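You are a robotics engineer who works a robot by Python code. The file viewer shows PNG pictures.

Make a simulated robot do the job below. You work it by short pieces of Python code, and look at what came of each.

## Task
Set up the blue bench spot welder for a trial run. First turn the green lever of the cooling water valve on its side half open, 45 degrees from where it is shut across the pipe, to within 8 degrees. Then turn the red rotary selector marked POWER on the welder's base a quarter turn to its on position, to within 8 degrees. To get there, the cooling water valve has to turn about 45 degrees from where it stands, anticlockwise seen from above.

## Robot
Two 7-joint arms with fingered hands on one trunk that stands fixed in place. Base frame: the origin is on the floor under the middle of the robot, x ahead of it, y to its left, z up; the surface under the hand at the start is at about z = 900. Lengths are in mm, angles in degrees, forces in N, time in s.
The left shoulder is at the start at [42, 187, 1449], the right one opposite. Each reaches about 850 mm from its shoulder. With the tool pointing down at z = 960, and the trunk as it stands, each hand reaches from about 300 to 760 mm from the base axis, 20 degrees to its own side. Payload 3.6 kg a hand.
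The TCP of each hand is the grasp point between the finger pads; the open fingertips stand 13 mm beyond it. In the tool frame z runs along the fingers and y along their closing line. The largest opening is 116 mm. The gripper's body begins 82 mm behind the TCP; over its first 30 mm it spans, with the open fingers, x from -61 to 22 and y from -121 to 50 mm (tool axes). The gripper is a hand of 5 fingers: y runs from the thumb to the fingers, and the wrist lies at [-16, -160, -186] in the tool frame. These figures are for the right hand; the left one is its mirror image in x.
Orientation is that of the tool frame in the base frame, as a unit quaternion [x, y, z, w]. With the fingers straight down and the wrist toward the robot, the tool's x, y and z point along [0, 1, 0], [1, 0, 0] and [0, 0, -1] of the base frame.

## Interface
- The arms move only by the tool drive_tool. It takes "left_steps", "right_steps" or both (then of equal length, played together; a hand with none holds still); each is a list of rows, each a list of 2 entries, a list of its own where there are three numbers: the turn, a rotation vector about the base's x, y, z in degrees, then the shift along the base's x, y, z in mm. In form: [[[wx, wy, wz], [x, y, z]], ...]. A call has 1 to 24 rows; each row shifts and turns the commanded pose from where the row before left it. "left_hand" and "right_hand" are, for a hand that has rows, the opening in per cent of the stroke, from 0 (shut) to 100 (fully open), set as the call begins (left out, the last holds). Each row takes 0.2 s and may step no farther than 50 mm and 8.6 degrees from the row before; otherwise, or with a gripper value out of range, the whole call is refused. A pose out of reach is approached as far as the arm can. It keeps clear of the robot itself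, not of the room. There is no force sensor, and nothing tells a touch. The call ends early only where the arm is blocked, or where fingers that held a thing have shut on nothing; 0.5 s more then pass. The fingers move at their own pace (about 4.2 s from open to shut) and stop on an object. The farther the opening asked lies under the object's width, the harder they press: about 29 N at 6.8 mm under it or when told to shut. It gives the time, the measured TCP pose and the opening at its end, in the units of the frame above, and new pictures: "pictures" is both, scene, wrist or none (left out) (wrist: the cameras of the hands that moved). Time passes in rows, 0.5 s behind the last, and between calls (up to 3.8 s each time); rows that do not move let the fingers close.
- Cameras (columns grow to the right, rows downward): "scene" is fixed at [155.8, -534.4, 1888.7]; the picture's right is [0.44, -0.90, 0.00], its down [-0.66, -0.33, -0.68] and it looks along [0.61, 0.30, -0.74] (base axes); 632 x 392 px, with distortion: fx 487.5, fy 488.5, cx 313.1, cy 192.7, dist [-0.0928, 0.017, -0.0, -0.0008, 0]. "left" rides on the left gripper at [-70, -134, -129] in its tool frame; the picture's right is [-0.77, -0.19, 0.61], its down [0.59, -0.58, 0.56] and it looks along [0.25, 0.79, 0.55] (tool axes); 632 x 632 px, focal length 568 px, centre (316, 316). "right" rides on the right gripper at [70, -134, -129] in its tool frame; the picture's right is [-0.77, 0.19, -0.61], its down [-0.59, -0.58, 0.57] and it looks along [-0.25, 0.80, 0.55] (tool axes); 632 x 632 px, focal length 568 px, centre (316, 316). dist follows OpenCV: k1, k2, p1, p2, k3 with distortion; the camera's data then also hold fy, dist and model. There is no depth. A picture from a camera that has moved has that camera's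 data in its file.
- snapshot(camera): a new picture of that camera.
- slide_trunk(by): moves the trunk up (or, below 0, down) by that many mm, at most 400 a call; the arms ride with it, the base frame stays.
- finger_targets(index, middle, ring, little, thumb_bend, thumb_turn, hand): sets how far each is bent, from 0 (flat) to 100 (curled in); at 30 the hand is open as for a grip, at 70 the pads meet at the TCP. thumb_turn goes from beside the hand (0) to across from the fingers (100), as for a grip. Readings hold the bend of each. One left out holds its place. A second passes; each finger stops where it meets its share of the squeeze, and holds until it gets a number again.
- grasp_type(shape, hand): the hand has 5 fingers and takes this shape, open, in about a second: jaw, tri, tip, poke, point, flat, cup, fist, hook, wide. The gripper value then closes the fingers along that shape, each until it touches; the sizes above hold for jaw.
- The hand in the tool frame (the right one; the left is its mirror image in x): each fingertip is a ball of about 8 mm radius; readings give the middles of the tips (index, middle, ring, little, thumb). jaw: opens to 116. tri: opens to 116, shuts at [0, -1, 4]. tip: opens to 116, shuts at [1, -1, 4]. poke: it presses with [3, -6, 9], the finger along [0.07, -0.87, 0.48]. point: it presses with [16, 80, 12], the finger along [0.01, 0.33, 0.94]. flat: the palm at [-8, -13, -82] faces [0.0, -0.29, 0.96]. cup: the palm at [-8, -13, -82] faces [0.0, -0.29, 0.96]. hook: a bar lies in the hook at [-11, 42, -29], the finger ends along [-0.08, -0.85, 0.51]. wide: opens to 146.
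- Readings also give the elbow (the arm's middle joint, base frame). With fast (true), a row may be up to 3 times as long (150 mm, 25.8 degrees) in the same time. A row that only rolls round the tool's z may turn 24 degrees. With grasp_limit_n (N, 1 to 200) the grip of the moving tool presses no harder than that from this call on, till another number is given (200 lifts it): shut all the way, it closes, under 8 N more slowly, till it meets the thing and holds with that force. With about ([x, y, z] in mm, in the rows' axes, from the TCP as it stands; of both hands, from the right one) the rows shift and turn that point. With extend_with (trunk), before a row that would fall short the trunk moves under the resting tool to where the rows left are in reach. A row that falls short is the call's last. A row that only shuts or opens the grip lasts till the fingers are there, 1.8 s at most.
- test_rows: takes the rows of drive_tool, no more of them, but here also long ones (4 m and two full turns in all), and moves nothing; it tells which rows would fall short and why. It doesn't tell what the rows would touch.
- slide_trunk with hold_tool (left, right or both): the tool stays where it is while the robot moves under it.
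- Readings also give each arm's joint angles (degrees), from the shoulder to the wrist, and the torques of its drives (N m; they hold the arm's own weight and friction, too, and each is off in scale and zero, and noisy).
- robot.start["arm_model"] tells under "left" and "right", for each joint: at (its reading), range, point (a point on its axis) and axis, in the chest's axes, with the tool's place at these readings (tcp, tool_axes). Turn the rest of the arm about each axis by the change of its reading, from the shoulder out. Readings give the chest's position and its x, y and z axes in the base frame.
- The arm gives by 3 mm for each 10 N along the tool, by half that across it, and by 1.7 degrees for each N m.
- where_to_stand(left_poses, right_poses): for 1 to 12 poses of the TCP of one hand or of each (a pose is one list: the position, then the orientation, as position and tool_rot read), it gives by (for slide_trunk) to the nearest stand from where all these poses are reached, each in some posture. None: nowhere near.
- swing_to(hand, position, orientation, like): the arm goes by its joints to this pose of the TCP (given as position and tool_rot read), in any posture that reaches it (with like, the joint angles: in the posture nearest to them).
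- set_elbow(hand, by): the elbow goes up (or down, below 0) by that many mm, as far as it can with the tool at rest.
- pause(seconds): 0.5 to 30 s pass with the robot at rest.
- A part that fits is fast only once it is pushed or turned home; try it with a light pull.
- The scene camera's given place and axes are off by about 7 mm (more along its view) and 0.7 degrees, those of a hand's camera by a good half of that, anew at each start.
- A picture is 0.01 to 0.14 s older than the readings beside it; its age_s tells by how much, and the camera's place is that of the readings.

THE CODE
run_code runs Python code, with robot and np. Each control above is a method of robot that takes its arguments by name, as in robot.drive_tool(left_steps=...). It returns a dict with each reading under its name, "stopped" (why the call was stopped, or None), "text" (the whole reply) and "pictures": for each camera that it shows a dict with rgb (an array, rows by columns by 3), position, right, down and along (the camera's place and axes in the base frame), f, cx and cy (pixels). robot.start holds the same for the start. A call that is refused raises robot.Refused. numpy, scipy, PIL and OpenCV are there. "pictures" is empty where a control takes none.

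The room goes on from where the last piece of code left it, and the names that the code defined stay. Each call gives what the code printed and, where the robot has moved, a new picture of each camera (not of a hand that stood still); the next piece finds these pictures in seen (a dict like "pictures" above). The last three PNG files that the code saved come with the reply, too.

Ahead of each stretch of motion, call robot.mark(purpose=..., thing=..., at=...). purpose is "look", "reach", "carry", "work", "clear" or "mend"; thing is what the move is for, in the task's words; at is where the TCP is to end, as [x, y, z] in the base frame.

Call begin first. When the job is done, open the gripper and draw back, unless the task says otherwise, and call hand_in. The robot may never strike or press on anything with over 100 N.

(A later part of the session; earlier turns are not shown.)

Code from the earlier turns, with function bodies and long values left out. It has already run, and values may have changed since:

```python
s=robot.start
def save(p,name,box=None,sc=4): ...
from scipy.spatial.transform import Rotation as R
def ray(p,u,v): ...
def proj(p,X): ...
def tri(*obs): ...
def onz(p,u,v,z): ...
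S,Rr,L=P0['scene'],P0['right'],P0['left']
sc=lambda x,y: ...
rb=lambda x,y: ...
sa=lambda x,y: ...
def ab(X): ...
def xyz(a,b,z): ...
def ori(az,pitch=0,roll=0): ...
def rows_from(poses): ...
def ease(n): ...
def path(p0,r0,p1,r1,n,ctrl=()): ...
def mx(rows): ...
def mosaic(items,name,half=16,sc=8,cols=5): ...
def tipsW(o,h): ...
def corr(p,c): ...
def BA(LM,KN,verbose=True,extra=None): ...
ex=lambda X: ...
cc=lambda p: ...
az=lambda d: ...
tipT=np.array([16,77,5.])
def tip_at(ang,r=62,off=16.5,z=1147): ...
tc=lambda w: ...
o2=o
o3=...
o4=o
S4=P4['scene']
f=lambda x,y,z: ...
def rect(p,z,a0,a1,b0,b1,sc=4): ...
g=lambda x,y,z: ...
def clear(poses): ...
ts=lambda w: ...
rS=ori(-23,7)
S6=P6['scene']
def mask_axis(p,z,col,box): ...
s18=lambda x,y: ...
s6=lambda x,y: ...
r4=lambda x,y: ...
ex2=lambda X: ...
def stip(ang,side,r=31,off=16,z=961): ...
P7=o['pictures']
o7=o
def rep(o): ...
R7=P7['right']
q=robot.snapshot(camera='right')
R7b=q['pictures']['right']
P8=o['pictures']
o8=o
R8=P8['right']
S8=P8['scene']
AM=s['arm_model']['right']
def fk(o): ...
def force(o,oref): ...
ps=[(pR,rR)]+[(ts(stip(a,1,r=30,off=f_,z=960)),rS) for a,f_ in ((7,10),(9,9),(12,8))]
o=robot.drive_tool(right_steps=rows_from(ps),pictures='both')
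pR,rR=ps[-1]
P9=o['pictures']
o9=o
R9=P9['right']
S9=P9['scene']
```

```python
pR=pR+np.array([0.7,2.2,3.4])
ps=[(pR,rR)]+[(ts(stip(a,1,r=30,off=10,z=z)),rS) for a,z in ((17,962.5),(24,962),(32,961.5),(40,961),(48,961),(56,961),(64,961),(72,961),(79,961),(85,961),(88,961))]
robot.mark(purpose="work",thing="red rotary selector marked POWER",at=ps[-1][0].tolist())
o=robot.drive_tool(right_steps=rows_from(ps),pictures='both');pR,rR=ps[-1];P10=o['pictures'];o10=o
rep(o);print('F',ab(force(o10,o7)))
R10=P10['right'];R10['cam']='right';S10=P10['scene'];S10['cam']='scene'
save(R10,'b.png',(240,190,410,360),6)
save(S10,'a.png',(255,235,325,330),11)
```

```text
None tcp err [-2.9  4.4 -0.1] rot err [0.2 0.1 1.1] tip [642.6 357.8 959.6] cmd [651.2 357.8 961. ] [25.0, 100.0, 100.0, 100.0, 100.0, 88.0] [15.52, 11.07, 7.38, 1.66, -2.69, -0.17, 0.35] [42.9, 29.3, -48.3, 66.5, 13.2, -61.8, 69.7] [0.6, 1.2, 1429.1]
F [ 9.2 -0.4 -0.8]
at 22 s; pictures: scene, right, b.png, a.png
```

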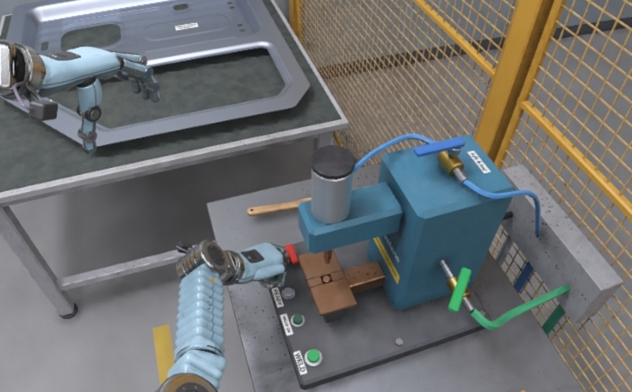

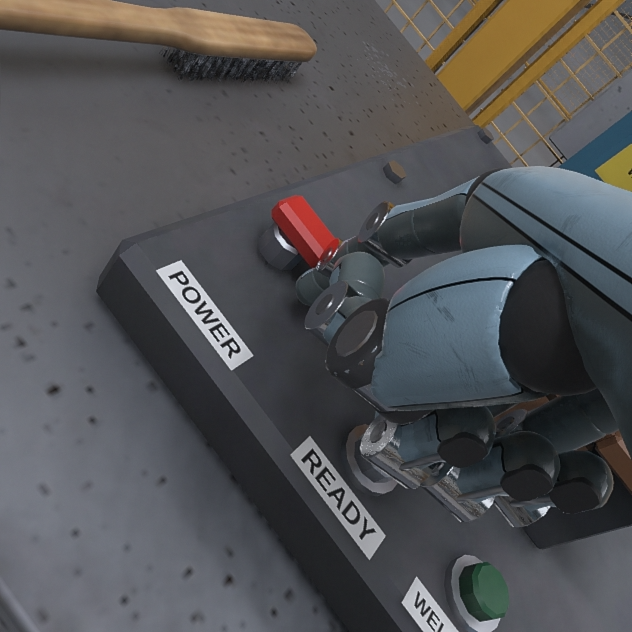

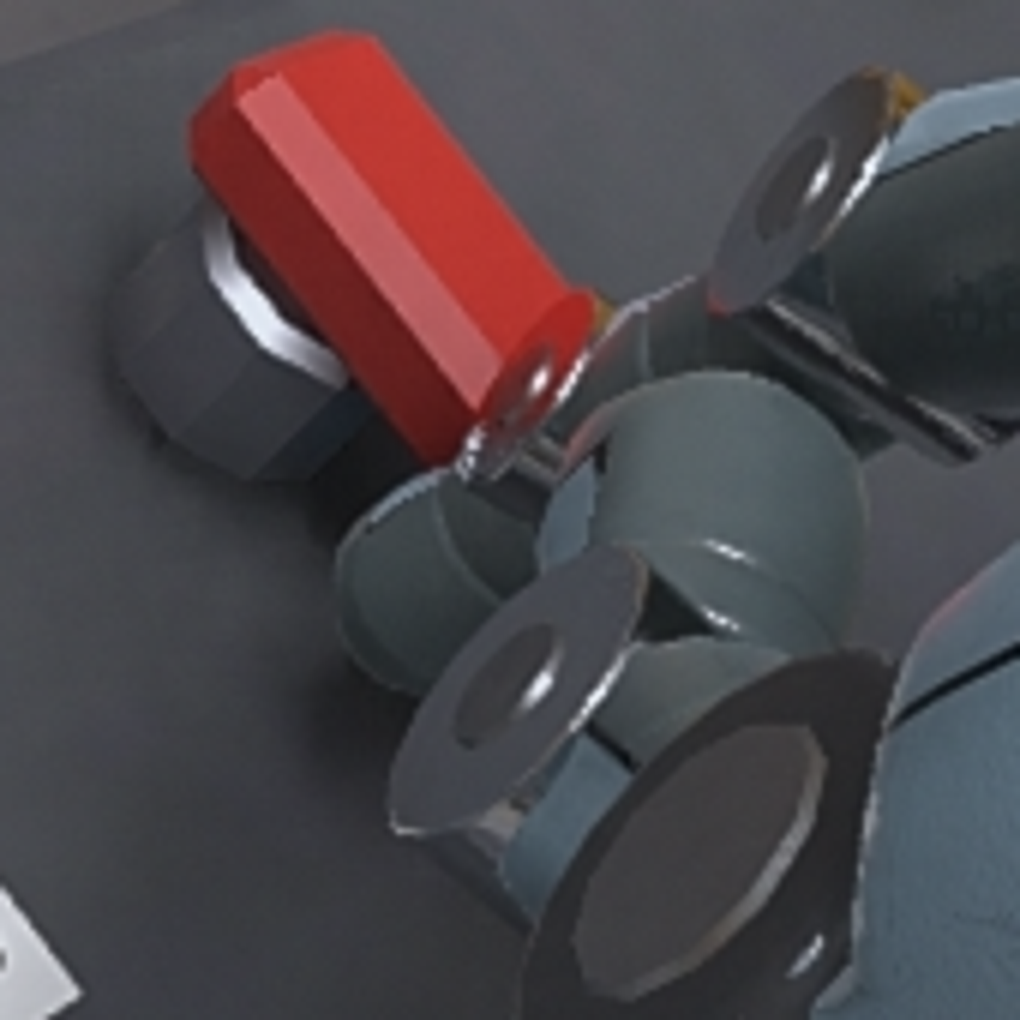

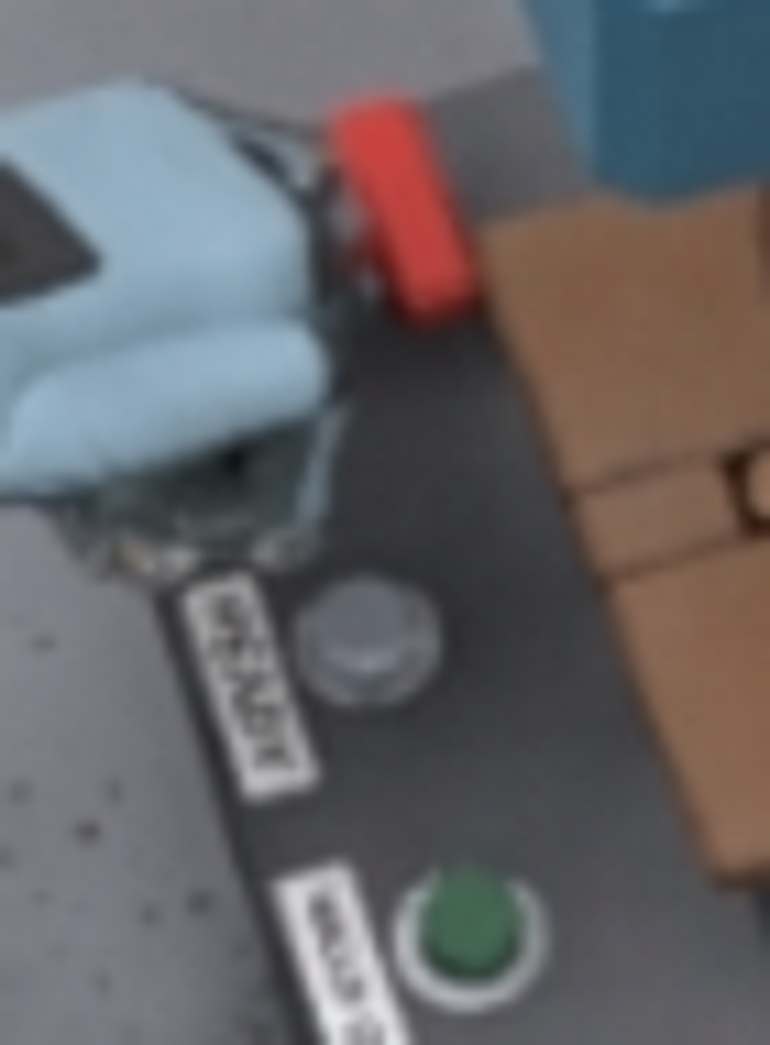

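```python
f=lambda x,y,z:onz(cc(R10),240+x/6,190+y/6,z)
A,B=onz(cc(R10),182,260,941),onz(cc(R10),253.5,356,941);lab=az(A-B);print('label',lab,ab(A),ab(B))
for a,b,z in (((279,73),(503,360),969.5),((236,101),(473,410),966.5),((378,38),(570,288),969.5),((191,160),(428,463),960.5)):
    A,B=f(*a,z),f(*b,z);print(ab(A),ab(B),az(A-B),'turned',az(A-B)+44.6)
print(mask_axis(S4,968,'r',(265,238,305,270)),mask_axis(S10,968,'r',(265,238,305,270)))
for p in (S4,S6,S9,S10): print(np.asarray(p['rgb'])[291:294,286:290].mean((0,1)))
```

```text
label 44.65815585335012 [609.  402.4 941. ] [608.7 352.1 941. ]
[653.8 399.  969.5] [654.1 371.7 969.5] 45.57030082178252 turned 90.17030082178252
[651.5 399.3 966.5] [651.4 370.1 966.5] 44.84238584231201 turned 89.442385842312
[667.  398.9 969.5] [666.8 374.4 969.5] 44.63776571131248 turned 89.23776571131248
[650.5 398.6 960.5] [651.  369.5 960.5] 45.83607087399898 turned 90.43607087399897
(array([ 728.5, -184.5]), np.float64(134.70704434009812)) (array([ 728.9, -203.1]), np.float64(46.02649595845318))
[158.2 163.5 176.7]
[115.3 119.4 128.8]
[136.3 140.8 152.1]
[ 98.7 102.2 110.8]
at 22 s; pictures: none, as the robot has not moved
```

```python
e=ts(xyz(520,335,1100))
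ps=path(pR,rR,e,rS,9,ctrl=[ts(xyz(605,356,975))])
print(mx(rows_from(ps)),clear(ps[2:]))
t=robot.test_rows(right_steps=rows_from(ps))['text'];assert 'every row' in t,t
robot.mark(purpose="clear",thing="red rotary selector marked POWER",at=e.tolist())
o=robot.drive_tool(right_steps=rows_from(ps));pR,rR=ps[-1];rep(o)
assert o['stopped'] is None
g=robot.grasp_type(shape='jaw',hand='right');print(g['right_gripper_width'],g['right_bend'])
S11=robot.snapshot(camera='scene')['pictures']['scene'];S11['cam']='scene'
R11=robot.snapshot(camera='right')['pictures']['right'];R11['cam']='right'
print('green',mask_axis(S,1155,'g',(420,265,476,295)),mask_axis(S11,1155,'g',(445,265,473,313)))
print('red',mask_axis(S4,968,'r',(265,238,305,270)),mask_axis(S11,968,'r',(265,238,305,270)))
save(S11,'a.png',(200,110,632,392),3)
```

```text
(np.float64(0.0), np.float64(31.887470015323185)) {'body': 185, 'arm': 53, 'cyl': 127, 'electrode': 53, 'copper': 27, 'base': 0}
None tcp err [-2.3 -1.1  0.4] rot err [-0.1 -0.   0.1] tip [ 519.5  331.8 1101.9] cmd [ 520.  335. 1100.] [23.0, 100.0, 100.0, 100.0, 100.0, 88.0] [13.82, 3.54, 7.1, 3.77, -1.1, 0.37, -0.01] [42.5, 34.5, -46.4, 109.5, 15.0, -100.9, 77.9] [2.5, 0.3, 1429.7]
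105.5 [30.0, 34.0, 39.0, 40.0, 36.0, 97.0]
green (array([ 687.2, -546.5]), np.float64(135.4052420137889)) (array([ 676.8, -570.1]), np.float64(179.82843484982038))
red (array([ 728.5, -184.5]), np.float64(134.70704434009812)) (array([ 728. , -203.6]), np.float64(45.06945401454806))
at 26 s; pictures: scene, right, a.png
```

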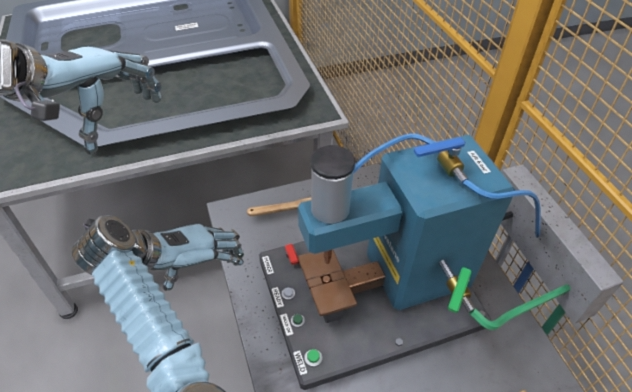

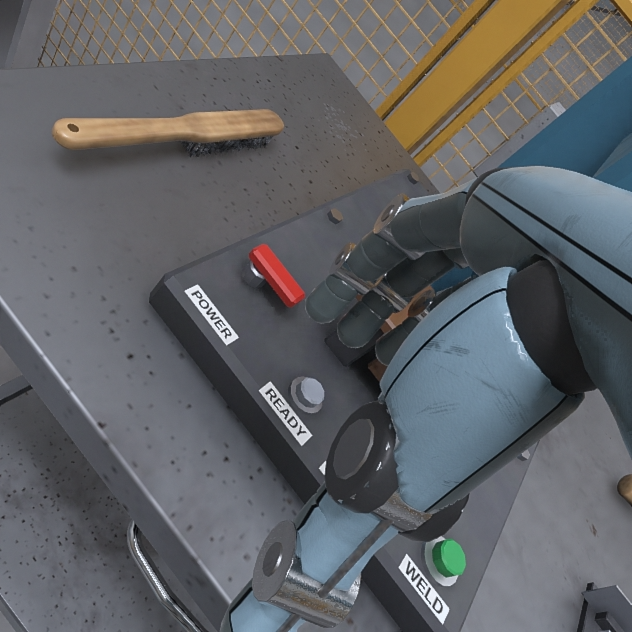

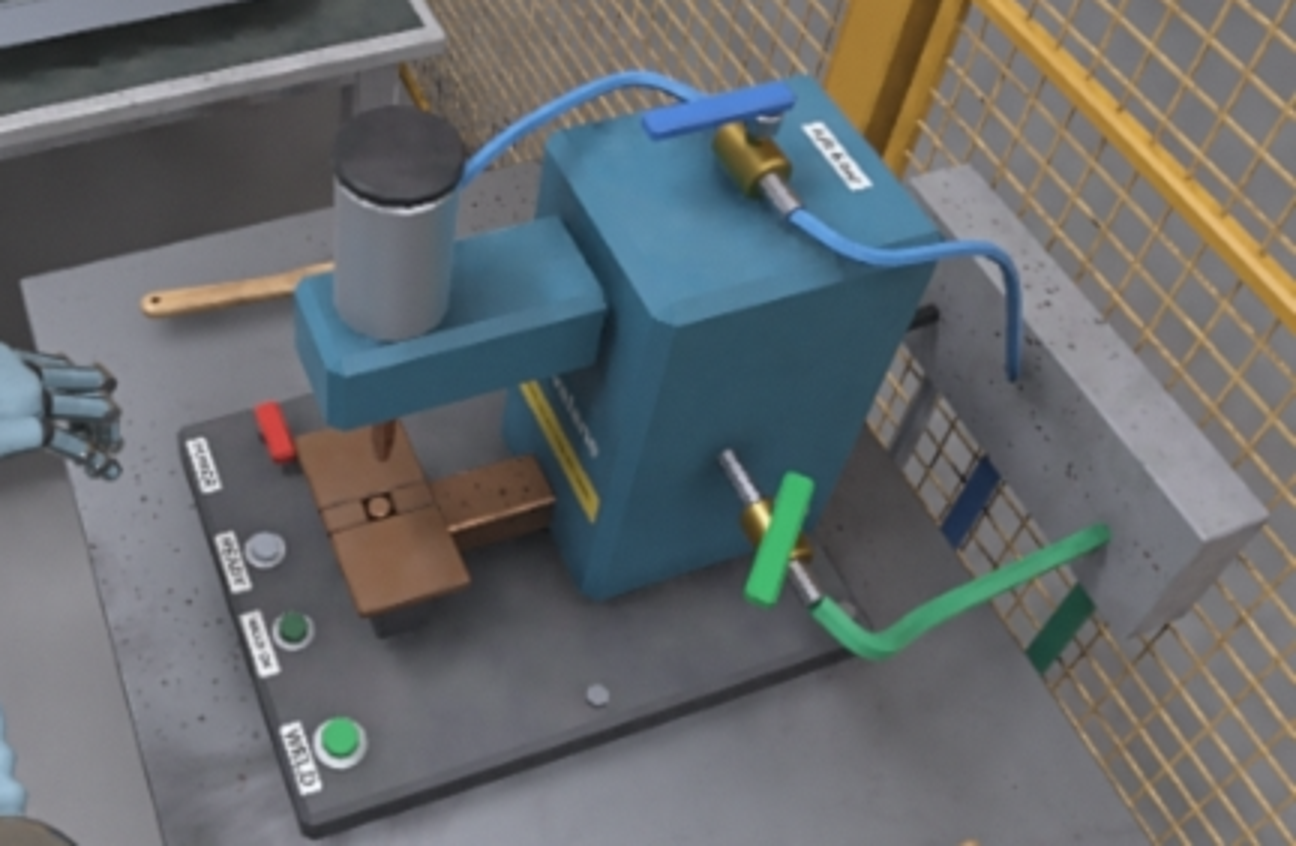

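Request:
hand_in()

```text
Handed in.
```

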